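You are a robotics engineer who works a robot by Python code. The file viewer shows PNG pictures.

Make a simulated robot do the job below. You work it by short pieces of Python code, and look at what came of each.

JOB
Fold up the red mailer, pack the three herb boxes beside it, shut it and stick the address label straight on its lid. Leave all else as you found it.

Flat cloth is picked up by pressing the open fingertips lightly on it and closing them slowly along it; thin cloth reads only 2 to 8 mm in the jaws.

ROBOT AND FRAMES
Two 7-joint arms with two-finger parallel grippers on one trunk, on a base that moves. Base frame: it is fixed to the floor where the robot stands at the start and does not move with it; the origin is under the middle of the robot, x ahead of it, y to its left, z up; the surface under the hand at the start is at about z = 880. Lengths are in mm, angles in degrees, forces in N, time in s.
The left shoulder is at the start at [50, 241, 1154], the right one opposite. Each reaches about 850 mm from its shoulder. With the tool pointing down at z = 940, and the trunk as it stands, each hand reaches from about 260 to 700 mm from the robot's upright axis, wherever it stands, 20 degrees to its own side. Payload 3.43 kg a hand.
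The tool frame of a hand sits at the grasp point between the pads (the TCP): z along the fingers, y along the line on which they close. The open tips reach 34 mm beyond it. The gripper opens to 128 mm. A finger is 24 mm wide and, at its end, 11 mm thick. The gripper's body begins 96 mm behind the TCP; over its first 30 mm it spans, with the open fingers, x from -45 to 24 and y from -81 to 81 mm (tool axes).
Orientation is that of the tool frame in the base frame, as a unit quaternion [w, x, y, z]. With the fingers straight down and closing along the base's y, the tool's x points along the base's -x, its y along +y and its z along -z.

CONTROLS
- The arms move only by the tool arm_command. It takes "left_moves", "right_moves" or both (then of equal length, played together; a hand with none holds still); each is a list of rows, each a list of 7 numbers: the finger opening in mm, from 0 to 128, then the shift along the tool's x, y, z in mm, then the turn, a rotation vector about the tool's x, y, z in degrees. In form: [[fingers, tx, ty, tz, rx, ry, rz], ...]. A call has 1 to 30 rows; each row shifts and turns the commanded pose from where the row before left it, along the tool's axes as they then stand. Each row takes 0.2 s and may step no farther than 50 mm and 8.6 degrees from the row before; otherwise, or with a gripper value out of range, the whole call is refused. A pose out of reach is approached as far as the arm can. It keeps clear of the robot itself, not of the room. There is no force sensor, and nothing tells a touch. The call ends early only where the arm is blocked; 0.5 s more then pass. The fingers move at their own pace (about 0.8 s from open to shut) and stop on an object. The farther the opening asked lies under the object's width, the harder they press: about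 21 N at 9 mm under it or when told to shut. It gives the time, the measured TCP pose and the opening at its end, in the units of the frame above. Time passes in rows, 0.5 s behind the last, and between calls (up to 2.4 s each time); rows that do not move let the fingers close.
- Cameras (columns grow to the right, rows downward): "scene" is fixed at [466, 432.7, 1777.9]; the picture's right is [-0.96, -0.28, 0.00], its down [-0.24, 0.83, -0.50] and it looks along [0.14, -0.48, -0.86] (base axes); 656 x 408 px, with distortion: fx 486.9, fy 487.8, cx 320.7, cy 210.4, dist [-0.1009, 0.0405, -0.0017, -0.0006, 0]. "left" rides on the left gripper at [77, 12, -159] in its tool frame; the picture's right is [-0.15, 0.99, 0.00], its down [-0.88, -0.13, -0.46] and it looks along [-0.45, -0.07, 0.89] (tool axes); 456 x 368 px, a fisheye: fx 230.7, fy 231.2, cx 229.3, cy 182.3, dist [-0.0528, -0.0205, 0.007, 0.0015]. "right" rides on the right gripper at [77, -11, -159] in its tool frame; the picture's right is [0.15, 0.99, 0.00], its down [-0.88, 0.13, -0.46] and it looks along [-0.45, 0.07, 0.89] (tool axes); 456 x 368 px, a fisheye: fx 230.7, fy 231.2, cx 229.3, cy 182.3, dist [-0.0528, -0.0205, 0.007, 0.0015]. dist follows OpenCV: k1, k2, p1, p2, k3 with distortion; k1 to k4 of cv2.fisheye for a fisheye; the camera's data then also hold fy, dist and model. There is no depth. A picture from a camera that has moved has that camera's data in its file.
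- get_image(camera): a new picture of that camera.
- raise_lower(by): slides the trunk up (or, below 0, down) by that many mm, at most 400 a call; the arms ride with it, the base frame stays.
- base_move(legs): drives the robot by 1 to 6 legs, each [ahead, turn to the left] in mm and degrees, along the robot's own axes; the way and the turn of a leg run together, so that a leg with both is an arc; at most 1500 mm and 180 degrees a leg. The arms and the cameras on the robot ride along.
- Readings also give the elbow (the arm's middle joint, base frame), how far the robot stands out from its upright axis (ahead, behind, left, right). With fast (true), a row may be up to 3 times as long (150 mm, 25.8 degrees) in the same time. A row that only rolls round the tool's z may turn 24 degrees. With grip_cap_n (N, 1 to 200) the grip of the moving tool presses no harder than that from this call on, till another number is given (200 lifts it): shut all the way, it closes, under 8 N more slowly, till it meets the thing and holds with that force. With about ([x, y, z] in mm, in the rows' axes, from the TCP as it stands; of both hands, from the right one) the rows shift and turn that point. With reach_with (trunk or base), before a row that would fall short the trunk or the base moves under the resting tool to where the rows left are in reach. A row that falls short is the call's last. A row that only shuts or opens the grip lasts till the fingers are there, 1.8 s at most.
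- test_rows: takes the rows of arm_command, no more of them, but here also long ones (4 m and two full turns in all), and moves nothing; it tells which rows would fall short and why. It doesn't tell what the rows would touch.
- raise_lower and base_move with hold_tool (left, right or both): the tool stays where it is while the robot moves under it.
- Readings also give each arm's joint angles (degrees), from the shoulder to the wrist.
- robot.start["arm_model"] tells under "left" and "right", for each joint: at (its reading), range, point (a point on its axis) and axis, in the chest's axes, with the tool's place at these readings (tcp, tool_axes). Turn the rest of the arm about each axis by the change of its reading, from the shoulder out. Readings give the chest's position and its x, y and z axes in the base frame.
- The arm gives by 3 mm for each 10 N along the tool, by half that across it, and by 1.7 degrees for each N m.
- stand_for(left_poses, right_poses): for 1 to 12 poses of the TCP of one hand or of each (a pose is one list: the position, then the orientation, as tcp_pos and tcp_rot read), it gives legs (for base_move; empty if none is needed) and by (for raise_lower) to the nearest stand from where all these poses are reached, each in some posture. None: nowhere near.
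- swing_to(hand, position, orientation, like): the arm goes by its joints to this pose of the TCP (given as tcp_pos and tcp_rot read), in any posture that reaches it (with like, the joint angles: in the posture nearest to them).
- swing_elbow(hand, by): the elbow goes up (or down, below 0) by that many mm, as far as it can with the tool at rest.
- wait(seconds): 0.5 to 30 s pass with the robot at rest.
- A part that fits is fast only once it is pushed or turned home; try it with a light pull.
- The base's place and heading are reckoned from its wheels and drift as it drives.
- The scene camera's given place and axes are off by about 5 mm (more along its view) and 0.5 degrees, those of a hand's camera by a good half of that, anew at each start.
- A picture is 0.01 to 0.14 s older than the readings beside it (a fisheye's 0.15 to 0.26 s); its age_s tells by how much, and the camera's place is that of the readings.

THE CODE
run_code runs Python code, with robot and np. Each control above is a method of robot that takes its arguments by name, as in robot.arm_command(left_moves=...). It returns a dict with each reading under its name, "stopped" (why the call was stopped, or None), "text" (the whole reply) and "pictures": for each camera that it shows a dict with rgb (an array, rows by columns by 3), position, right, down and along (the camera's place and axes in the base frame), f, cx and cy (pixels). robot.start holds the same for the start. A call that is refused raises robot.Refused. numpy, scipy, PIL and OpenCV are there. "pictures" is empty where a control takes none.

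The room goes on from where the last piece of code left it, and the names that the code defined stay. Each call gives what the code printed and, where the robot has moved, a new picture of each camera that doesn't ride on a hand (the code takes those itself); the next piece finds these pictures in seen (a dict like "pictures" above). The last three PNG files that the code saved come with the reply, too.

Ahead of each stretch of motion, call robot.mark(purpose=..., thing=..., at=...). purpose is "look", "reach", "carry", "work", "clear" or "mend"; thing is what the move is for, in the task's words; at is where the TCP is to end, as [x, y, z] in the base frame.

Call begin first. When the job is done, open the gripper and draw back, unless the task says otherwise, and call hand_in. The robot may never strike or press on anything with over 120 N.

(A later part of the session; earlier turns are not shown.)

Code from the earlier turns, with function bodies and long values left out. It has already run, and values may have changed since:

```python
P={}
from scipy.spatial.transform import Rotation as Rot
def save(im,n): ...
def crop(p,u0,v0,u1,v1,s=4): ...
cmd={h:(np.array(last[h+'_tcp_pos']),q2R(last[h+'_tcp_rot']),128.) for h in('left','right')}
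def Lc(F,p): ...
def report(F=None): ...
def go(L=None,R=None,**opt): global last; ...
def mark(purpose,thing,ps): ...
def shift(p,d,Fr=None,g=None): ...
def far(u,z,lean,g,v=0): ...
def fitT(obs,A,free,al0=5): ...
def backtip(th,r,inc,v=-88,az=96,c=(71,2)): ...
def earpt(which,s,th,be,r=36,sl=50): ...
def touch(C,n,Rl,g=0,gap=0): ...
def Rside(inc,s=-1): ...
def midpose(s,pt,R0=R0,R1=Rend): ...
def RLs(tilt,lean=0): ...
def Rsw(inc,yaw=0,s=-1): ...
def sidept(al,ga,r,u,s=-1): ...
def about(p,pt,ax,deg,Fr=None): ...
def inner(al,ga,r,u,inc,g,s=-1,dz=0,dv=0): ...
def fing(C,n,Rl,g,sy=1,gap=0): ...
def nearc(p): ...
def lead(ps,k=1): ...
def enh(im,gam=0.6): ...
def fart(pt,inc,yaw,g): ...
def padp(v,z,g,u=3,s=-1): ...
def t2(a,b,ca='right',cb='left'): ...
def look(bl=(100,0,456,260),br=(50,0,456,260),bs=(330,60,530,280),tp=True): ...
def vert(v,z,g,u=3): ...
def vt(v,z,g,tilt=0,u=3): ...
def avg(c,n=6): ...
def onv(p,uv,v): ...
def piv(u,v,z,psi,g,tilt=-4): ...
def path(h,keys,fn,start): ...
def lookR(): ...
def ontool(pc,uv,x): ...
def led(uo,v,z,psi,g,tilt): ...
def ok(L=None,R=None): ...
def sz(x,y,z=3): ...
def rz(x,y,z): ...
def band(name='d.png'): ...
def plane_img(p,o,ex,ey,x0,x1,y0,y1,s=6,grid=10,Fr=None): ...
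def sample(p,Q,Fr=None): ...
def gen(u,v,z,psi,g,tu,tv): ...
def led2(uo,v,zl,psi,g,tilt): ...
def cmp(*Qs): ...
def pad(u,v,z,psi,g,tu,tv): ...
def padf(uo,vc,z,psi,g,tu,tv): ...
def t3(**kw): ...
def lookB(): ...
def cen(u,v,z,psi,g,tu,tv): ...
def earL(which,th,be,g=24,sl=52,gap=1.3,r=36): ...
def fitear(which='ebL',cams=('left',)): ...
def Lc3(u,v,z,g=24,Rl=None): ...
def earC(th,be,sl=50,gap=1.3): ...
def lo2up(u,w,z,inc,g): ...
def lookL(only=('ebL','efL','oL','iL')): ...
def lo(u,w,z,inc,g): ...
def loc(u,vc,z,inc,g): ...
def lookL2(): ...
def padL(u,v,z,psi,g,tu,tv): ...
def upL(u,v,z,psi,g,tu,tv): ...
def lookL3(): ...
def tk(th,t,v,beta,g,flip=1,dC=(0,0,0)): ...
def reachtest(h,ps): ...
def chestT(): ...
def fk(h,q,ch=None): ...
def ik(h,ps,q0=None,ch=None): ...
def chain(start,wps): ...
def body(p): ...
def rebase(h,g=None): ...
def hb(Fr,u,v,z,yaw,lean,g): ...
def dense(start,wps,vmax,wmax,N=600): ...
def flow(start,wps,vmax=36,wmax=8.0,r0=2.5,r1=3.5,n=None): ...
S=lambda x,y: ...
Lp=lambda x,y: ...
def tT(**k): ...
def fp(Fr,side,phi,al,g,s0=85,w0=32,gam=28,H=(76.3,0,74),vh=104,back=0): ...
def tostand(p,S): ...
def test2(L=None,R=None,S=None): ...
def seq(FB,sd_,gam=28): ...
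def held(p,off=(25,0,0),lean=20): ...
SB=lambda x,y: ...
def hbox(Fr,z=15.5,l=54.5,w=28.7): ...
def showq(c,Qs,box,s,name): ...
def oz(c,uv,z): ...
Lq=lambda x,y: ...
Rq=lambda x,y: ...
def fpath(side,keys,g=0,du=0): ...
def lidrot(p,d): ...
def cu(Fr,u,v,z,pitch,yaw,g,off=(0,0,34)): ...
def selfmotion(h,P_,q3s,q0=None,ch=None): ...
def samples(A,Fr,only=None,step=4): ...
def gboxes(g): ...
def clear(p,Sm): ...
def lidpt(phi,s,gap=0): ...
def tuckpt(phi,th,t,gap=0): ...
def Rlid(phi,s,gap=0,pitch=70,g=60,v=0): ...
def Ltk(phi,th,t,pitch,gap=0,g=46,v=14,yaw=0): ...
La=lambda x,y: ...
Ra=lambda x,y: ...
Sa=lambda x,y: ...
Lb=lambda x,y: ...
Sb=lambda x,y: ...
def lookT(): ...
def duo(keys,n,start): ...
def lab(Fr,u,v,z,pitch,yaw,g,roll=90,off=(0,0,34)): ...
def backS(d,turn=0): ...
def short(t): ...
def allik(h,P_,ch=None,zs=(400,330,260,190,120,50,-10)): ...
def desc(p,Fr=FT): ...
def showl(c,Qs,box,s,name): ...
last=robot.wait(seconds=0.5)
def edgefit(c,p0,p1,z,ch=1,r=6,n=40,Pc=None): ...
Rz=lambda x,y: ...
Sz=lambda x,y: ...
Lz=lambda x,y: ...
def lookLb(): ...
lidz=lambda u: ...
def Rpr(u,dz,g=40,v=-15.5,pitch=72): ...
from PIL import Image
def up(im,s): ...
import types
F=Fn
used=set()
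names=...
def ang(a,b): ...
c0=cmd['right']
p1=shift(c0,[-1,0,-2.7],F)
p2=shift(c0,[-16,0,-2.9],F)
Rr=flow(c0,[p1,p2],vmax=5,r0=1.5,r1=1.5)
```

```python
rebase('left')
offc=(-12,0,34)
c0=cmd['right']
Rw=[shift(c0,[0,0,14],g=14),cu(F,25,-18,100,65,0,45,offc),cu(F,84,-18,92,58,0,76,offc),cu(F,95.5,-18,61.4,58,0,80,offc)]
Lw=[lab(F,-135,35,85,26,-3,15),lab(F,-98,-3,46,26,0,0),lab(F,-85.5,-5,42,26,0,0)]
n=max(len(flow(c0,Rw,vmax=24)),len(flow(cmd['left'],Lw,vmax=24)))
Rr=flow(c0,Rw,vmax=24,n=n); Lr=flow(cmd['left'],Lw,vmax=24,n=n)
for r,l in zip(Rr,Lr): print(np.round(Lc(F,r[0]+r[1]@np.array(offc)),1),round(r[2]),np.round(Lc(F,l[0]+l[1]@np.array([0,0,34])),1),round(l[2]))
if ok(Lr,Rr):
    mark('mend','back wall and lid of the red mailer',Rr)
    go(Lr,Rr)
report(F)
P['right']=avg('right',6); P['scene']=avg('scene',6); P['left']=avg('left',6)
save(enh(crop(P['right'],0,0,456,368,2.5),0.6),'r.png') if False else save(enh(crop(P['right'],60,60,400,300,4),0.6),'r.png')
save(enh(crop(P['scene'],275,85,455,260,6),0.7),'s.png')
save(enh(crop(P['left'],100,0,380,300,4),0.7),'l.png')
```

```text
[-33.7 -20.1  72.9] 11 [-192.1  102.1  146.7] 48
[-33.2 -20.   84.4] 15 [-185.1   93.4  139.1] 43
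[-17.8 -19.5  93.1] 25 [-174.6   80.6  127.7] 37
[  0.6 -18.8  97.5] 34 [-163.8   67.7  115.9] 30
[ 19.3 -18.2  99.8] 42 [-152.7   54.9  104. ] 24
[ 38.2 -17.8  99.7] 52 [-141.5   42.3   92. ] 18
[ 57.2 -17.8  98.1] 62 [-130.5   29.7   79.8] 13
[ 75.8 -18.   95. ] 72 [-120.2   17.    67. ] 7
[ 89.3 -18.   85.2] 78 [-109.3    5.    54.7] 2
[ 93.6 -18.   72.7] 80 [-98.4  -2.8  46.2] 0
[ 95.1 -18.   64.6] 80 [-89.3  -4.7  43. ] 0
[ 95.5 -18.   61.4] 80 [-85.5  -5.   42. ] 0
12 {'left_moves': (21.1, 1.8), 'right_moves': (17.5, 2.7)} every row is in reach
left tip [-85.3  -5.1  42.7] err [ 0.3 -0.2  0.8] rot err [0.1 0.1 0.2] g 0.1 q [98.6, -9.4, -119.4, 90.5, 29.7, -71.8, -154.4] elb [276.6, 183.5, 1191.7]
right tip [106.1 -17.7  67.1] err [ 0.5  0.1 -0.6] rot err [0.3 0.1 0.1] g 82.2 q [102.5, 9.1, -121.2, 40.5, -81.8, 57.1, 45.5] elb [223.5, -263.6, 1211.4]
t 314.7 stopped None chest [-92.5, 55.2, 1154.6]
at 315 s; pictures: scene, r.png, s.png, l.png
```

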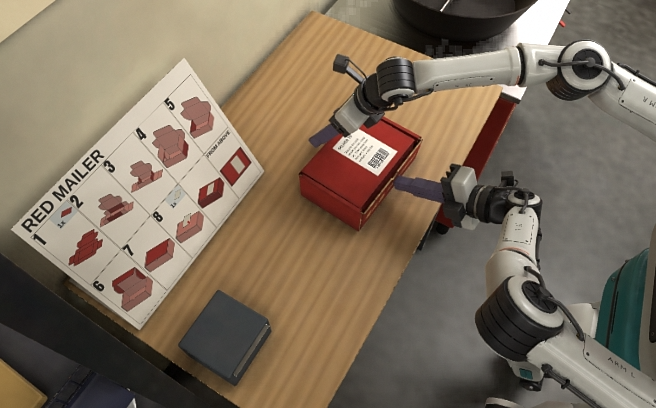

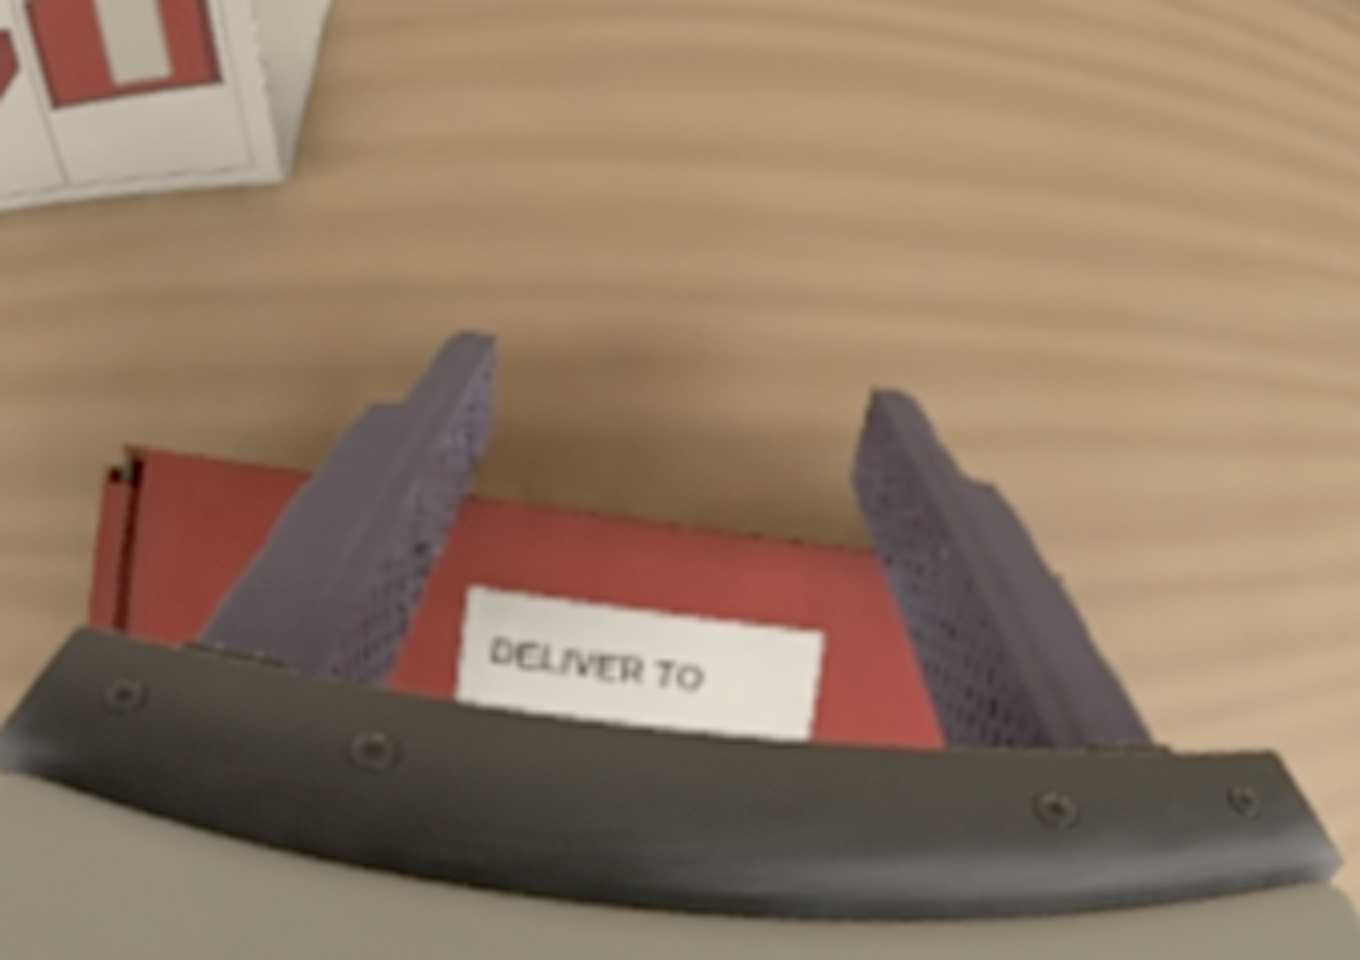

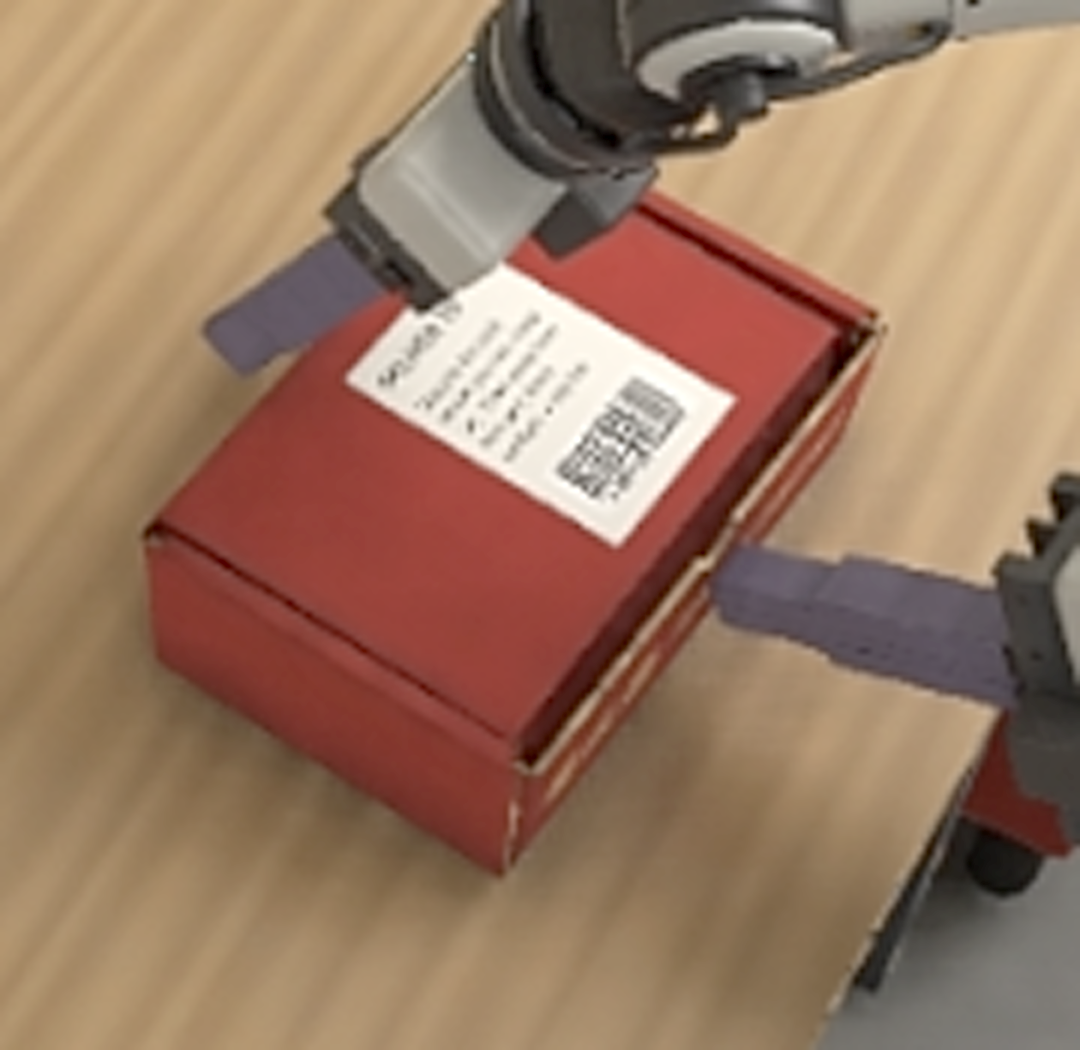

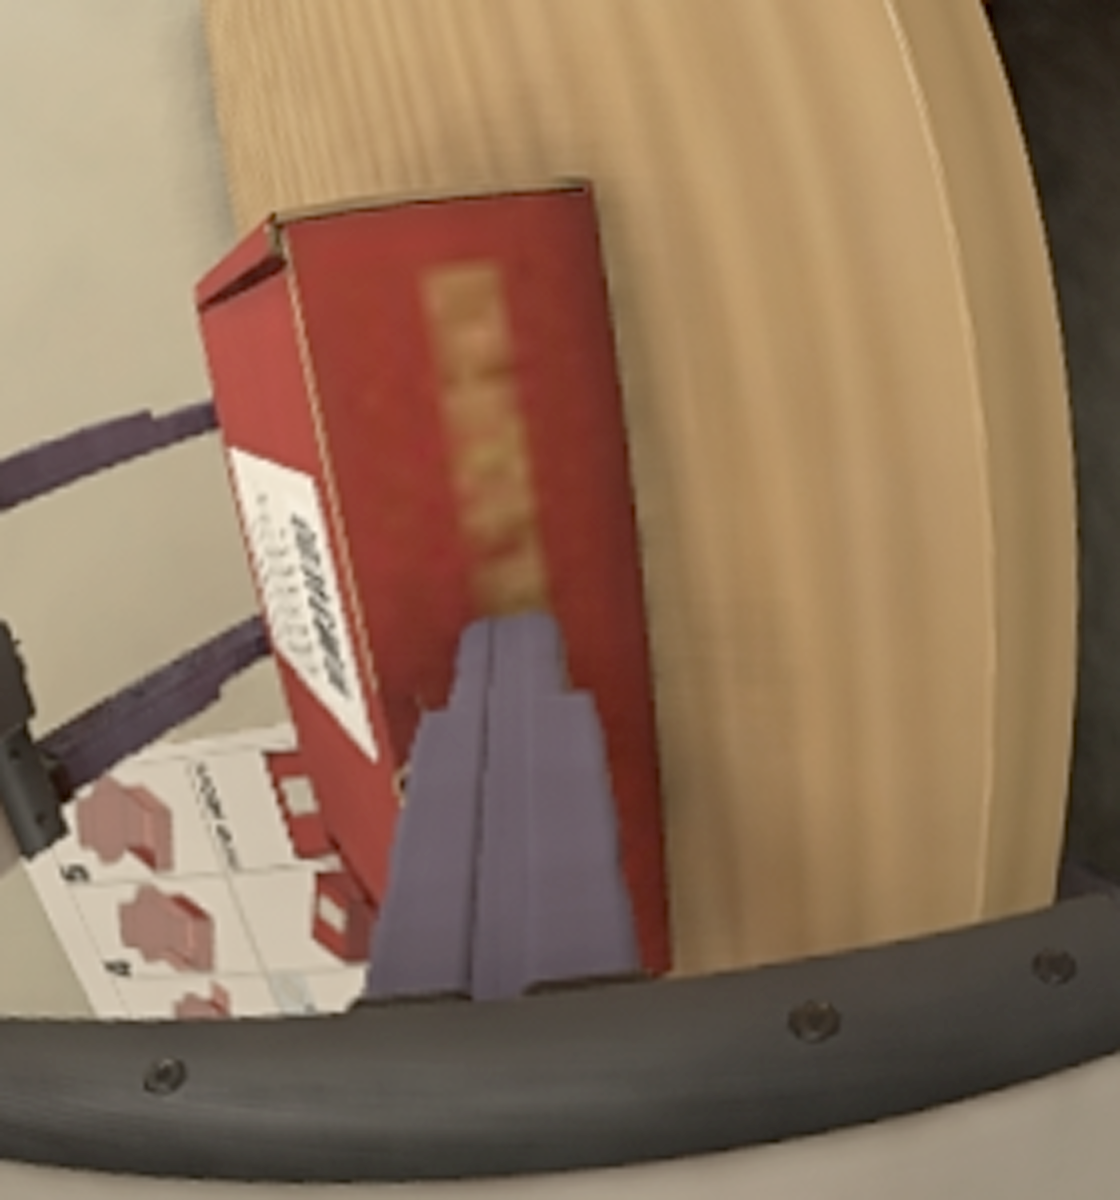

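```python
c0=cmd['right']
Rr=flow(c0,[shift(c0,[-21,0,0])],vmax=5,r0=1.5,r1=2)
if ok(None,Rr):
    mark('mend','back wall and lid of the red mailer',Rr)
    go(None,Rr)
report(F)
def snap():
    P['right']=avg('right',6); P['scene']=avg('scene',6); P['left']=avg('left',6)
    save(enh(crop(P['right'],60,60,400,300,4),0.6),'r.png')
    save(enh(crop(P['scene'],275,85,455,260,6),0.7),'s.png')
    save(enh(crop(P['left'],100,0,380,300,4),0.7),'l.png')
snap()
```

```text
6 {'right_moves': (4.6, 0.0)} every row is in reach
left tip [-87.3  -5.5  41.5] err [-1.7 -0.5 -0.4] rot err [0.1 0.2 0. ] g 0.1 q [98.6, -9.3, -119.3, 90.8, 29.7, -72.0, -154.3] elb [276.6, 183.5, 1191.7]
right tip [ 87.3 -18.   69.8] err [2.3 0.1 1.9] rot err [ 0.2 -0.5 -0.4] g 79.4 q [106.2, 12.6, -123.3, 51.7, -85.0, 56.0, 54.0] elb [214.6, -282.3, 1228.9]
t 316.1 stopped None chest [-92.5, 55.2, 1154.6]
at 316 s; pictures: scene, r.png, s.png, l.png
```

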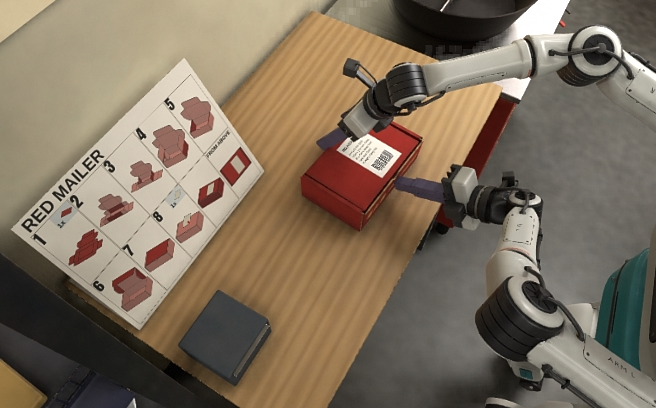

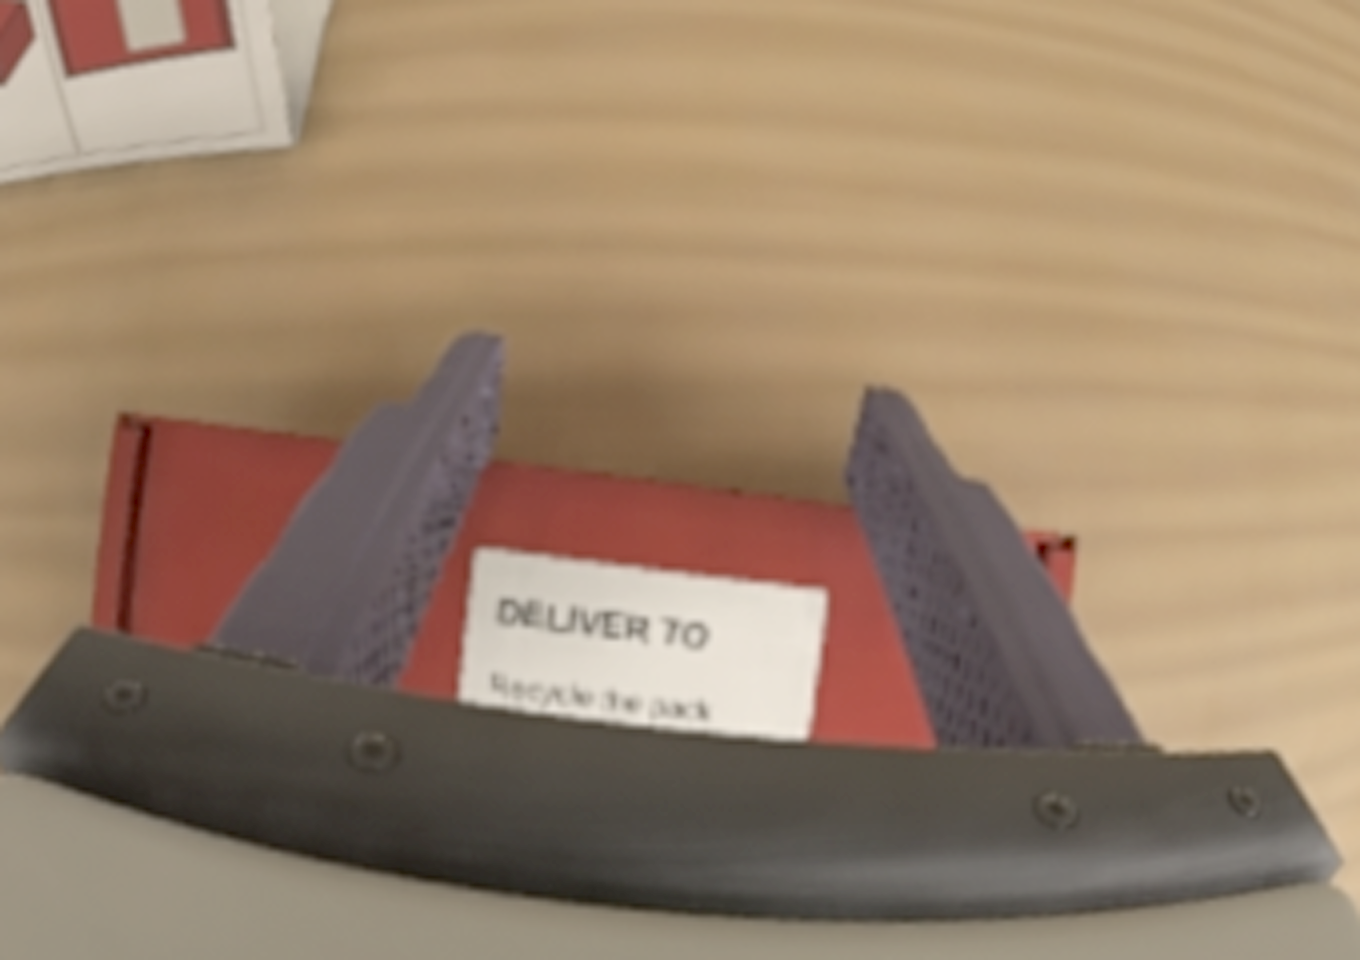

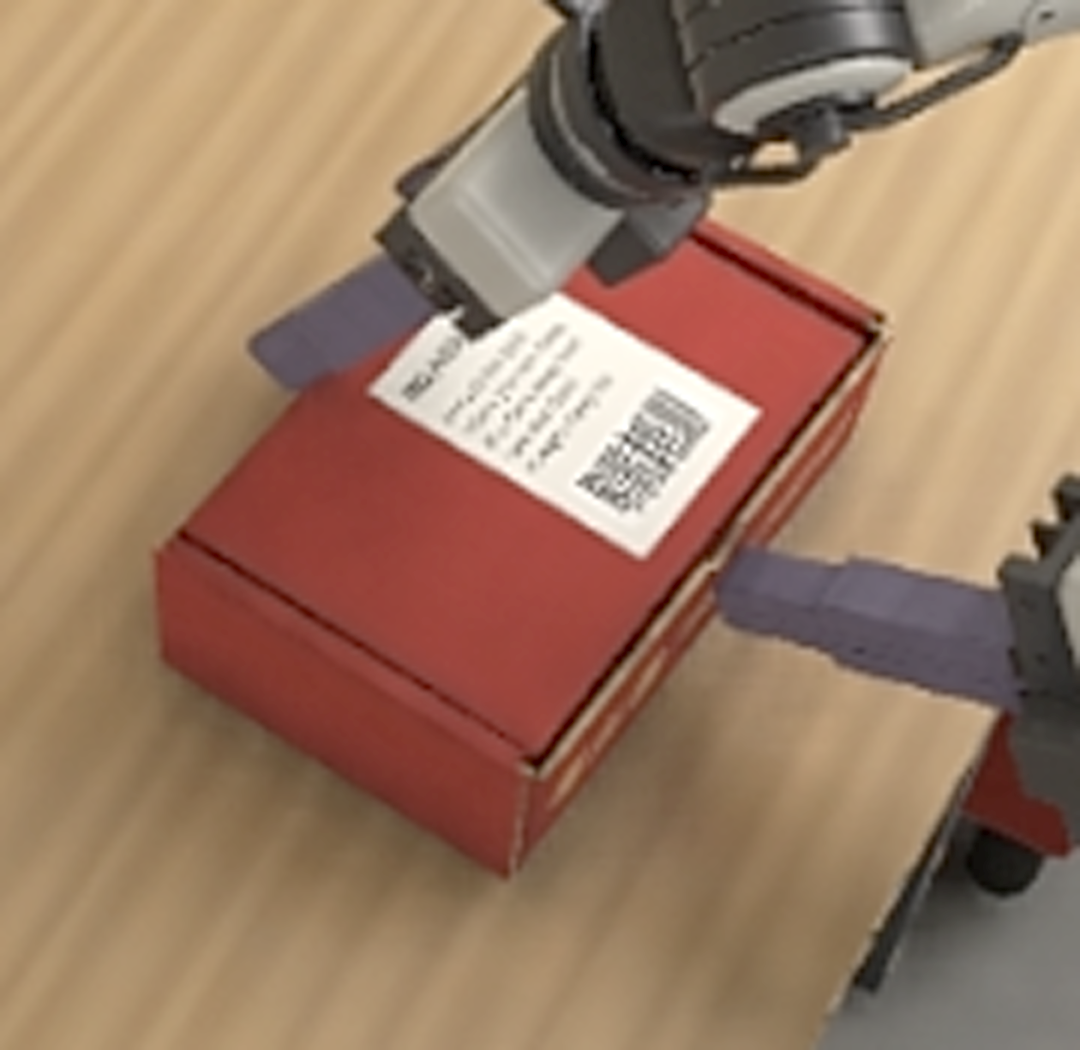

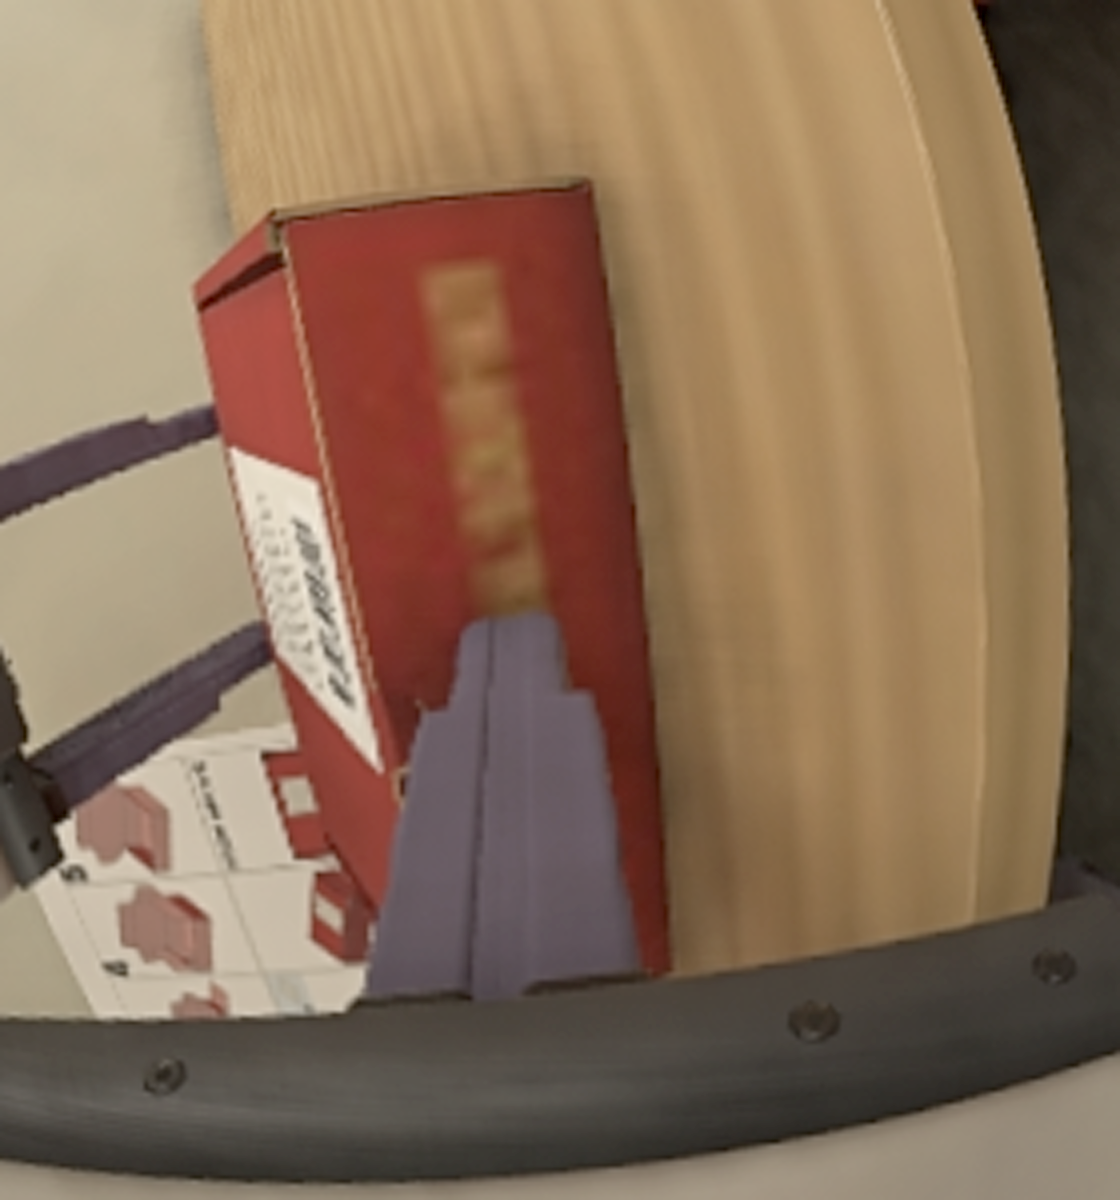

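```python
c0=cmd['right']
Rw=[shift(c0,[12,0,4]),cu(F,86,-20,100,59,0,88,offc),cu(F,35,-28,160,63,0,100,offc),cu(F,-70,-45,215,68,0,110,offc)]
l0=cmd['left']
Lw=[shift(l0,[-9,0,2]),lab(F,-125,12,70,26,-2,12),lab(F,-165,55,120,26,-5,65),lab(F,-200,105,170,26,-8,110)]
n=max(len(flow(c0,Rw,vmax=30)),len(flow(l0,Lw,vmax=30)))
Rr=flow(c0,Rw,vmax=30,n=n,r0=3.5); Lr=flow(l0,Lw,vmax=30,n=n,r0=3.5)
for r,l in zip(Rr,Lr): print(np.round(Lc(F,r[0]+r[1]@np.array(offc)),1),round(r[2]),np.round(Lc(F,l[0]+l[1]@np.array([0,0,34])),1),round(l[2]))
if ok(Lr,Rr):
    mark('clear','red mailer',Rr)
    go(Lr,Rr)
report(F)
P['right']=avg('right',8); P['scene']=avg('scene',8); P['left']=avg('left',8)
save(enh(crop(P['right'],100,40,360,250,5),0.7),'r.png')
save(enh(crop(P['scene'],285,90,440,245,7),0.7),'s.png')
save(enh(crop(P['left'],150,0,330,190,6),0.7),'l.png')
```

```text
[ 79.6 -17.9  62.2] 80 [-89.9  -5.2  42.8] 0
[ 86.7 -18.7  70.7] 81 [-100.2   -3.5   46.8] 1
[ 86.3 -19.8  91.7] 86 [-113.2    3.1   57.4] 5
[ 79.6 -21.  117.9] 92 [-127.3   13.9   72.5] 14
[ 60.9 -23.9 138.9] 96 [-140.6   26.4   87.8] 28
[ 39.  -27.4 156.9] 99 [-152.7   39.8  103.4] 46
[ 16.3 -31.  173.9] 103 [-164.1   53.9  118.8] 64
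[ -7.7 -34.9 188.9] 105 [-175.2   68.3  134. ] 78
[-32.5 -38.9 201.5] 108 [-185.8   83.   148.9] 92
[-52.3 -42.1 209.4] 109 [-193.5   94.7  160.2] 102
[-65.  -44.2 213.6] 110 [-198.2  102.1  167.2] 108
[-70. -45. 215.] 110 [-200.  105.  170.] 110
12 {'left_moves': (24.1, 1.2), 'right_moves': (28.0, 1.4)} every row is in reach
left tip [-199.7  105.4  170.9] err [0.3 0.2 1. ] rot err [0.2 0.2 0.3] g 109.8 q [120.6, 23.2, -113.1, 134.3, 35.8, -72.6, -159.2] elb [253.7, 357.8, 1296.2]
right tip [-58.  -45.  221.4] err [ 1.  -0.2  2. ] rot err [0.2 0.2 0. ] g 110.0 q [129.6, 25.1, -116.8, 76.9, -72.1, 79.2, 57.0] elb [134.6, -335.5, 1328.9]
t 319.6 stopped None chest [-92.5, 55.3, 1154.7]
at 320 s; pictures: scene, r.png, s.png, l.png
```

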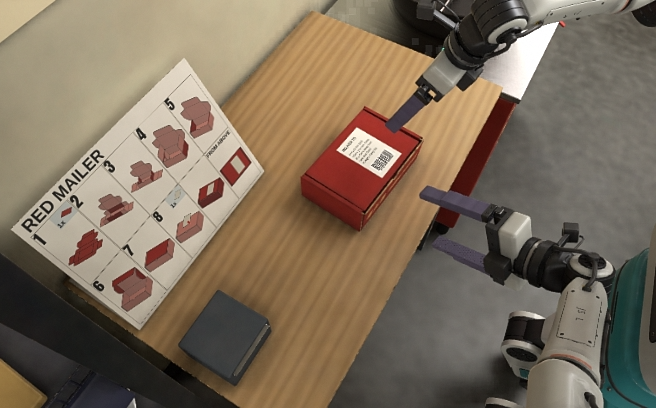

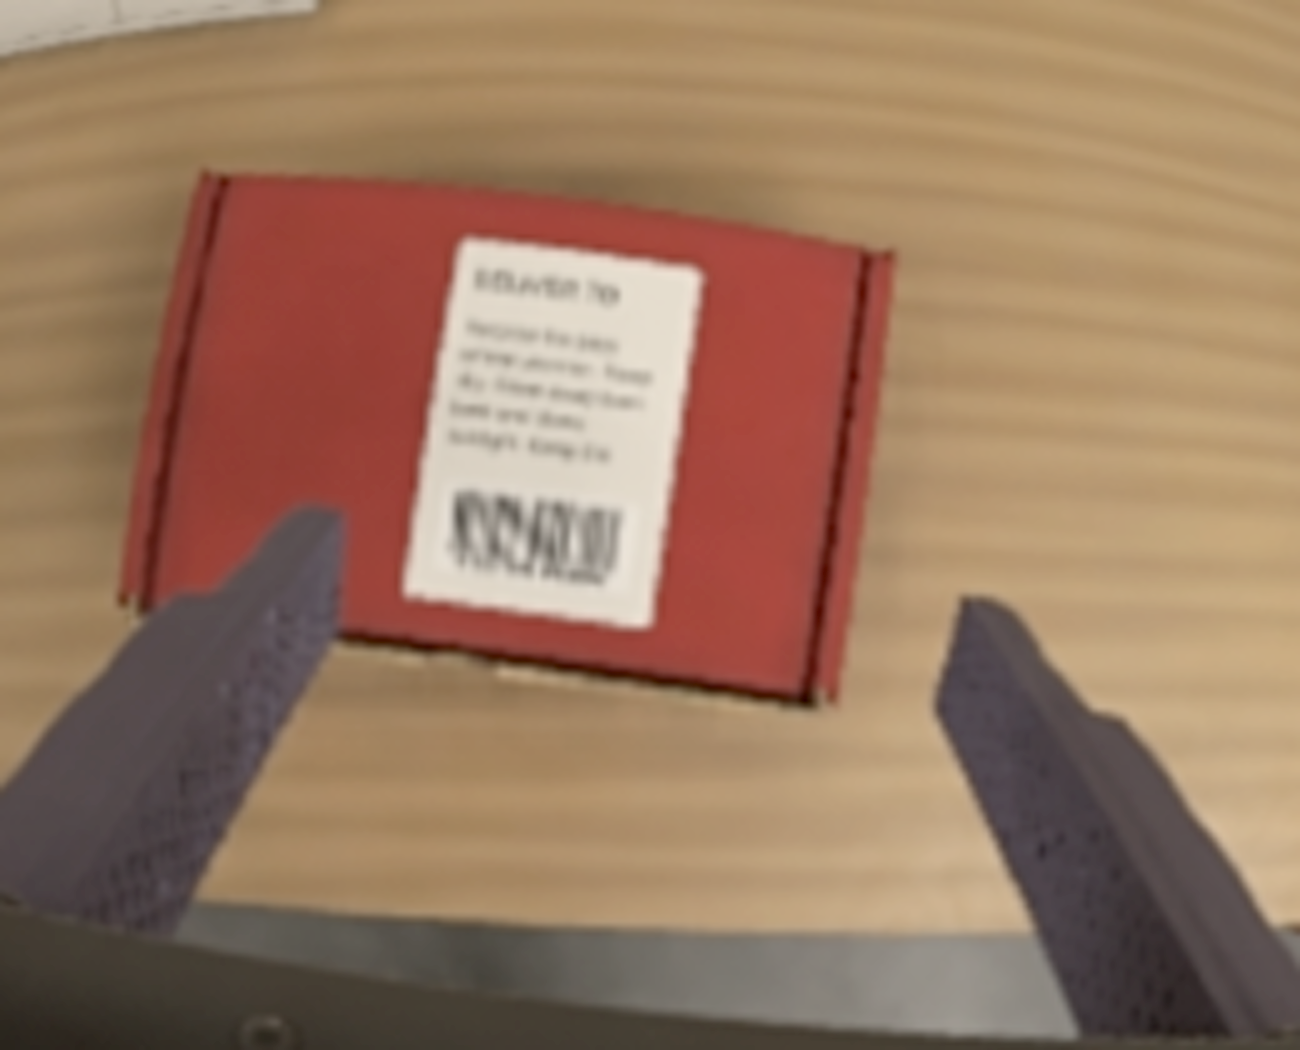

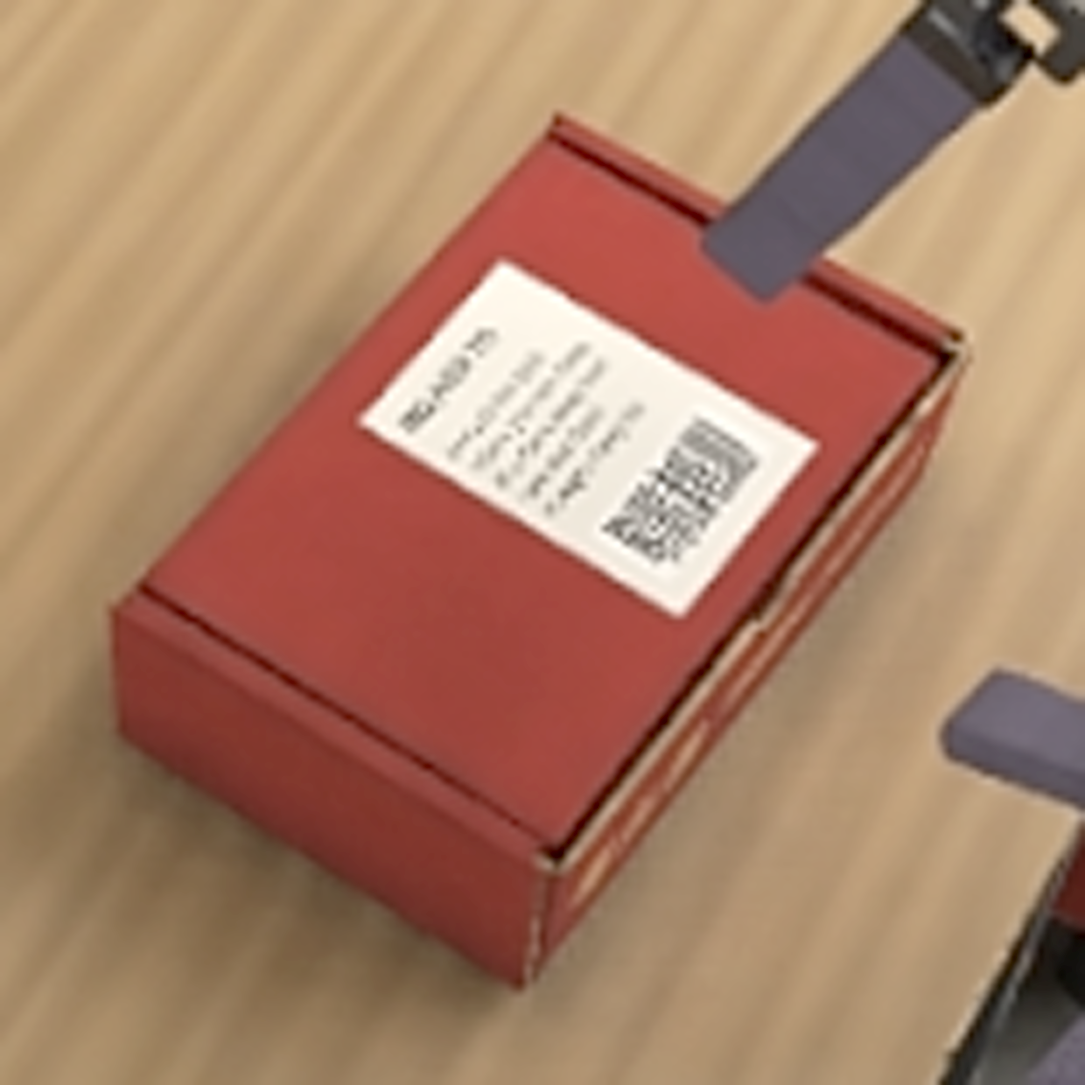

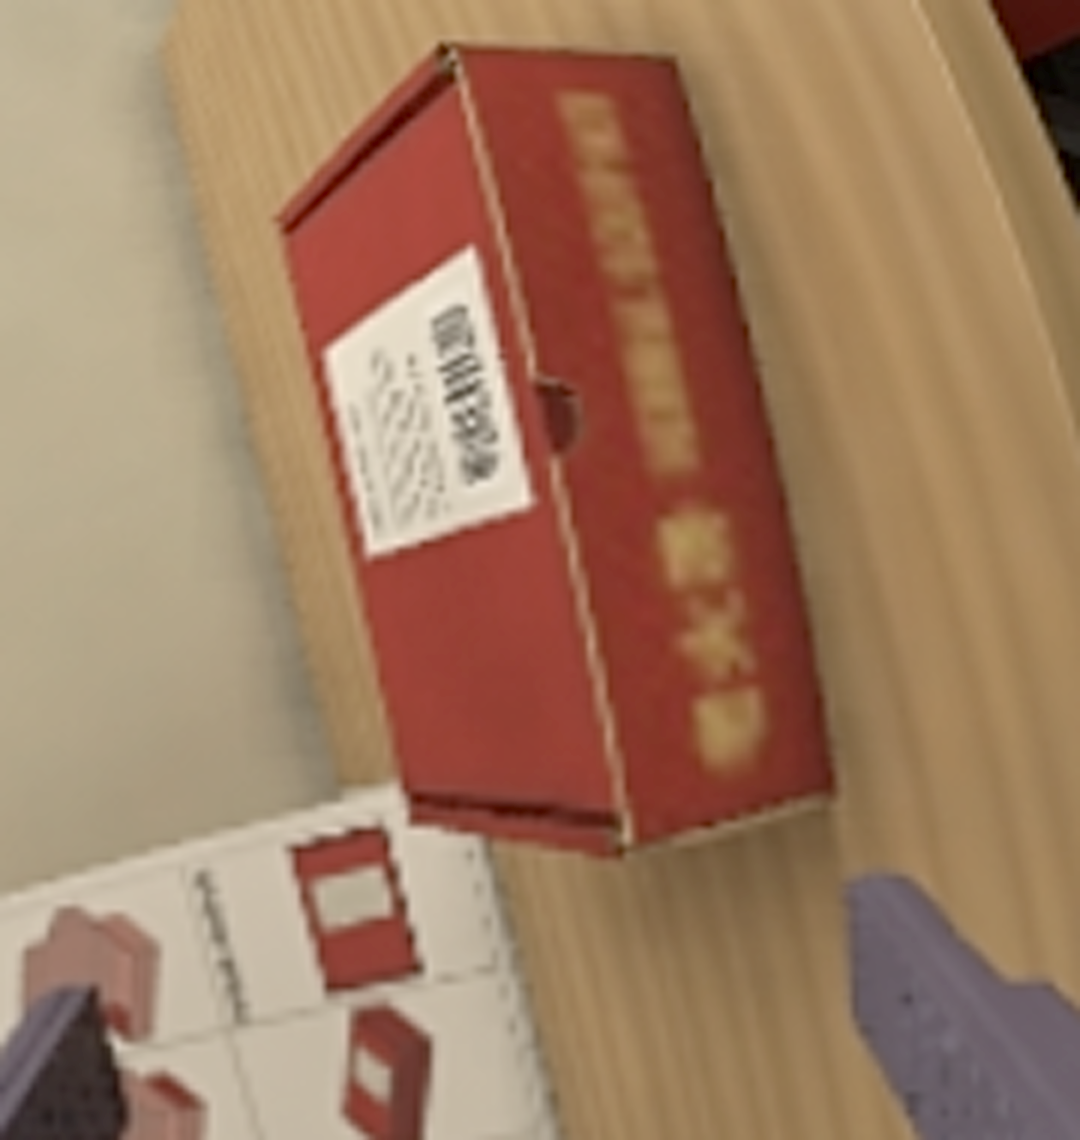

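```python
for cam in ('right','scene'):
    try:
        print(cam,'label L',edgefit(cam,[-55,22],[50,22],72,r=7),'label R',edgefit(cam,[-55,-54],[50,-54],72,r=7),'top',edgefit(cam,[55,-45],[55,12],74,r=7),'bottom',edgefit(cam,[-62,-45],[-62,12],70,r=6))
        print(cam,'hinge',edgefit(cam,[72,-95],[72,95],74.6,r=7),'right wall',edgefit(cam,[-60,-117],[60,-117],76,r=5))
    except Exception as e: print(cam,e)
s0=robot.start['pictures']['scene']['rgb']; s1=np.clip(P['scene']['rgb'],0,255).astype(np.uint8)
df=np.clip(np.abs(s0.astype(int)-s1.astype(int))*3,0,255).astype(np.uint8)
Image.fromarray(np.vstack([np.hstack([s0,s1]),np.hstack([df,np.zeros_like(df)])])).save('cmp.png')
save(enh(crop(P['scene'],130,110,275,270,7),0.9),'sheet.png')
```

```text
right label L (array([-2.5, 23.7]), -0.03, 40) label R (array([ -2.5, -54.4]), -0.54, 40) top (array([ 53.2, -16.5]), 89.27, 40) bottom (array([-63.1, -16.5]), 89.61, 40)
right hinge (array([72.1, -0. ]), 89.46, 40) right wall (array([   0. , -115.9]), -0.38, 40)
scene label L (array([-2.5, 24.2]), -1.18, 40) label R (array([ -2.5, -53.3]), -1.63, 40) top (array([ 54.2, -16.5]), 89.78, 40) bottom (array([-60.9, -16.5]), 89.78, 40)
scene hinge (array([72.9, -0. ]), 89.58, 40) right wall (array([   4.1, -113.9]), -0.22, 29)
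at 320 s; pictures: cmp.png, sheet.png
```

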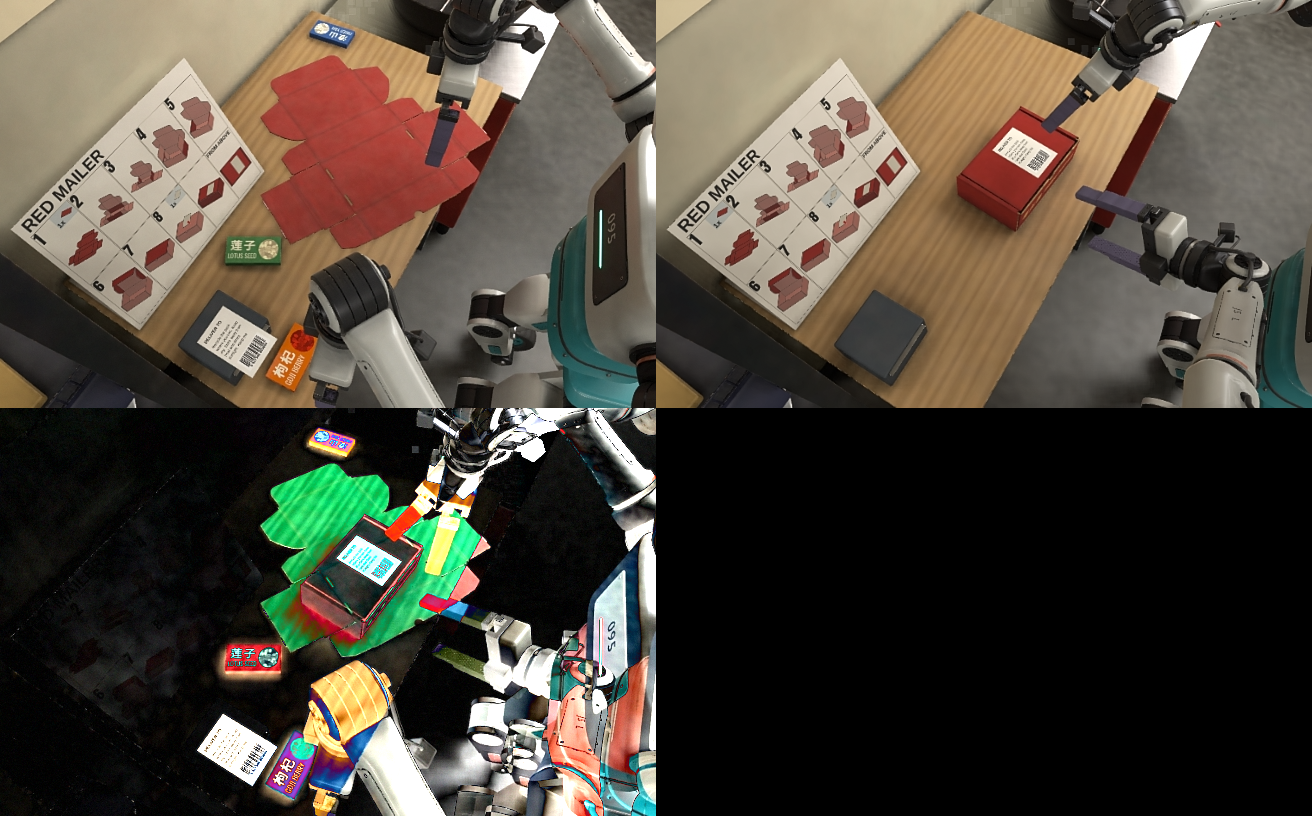

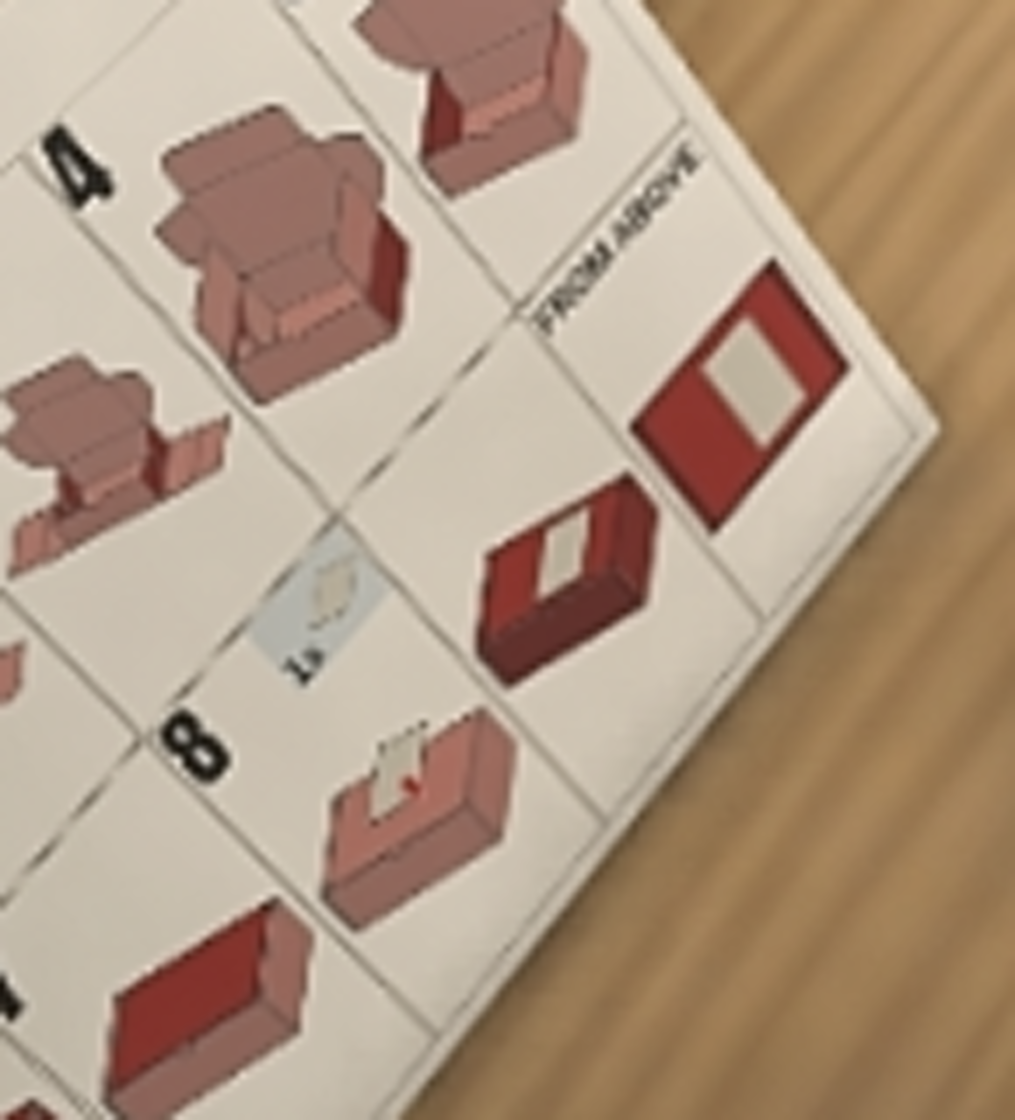

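Request:
hand_in()

```text
Handed in.
```

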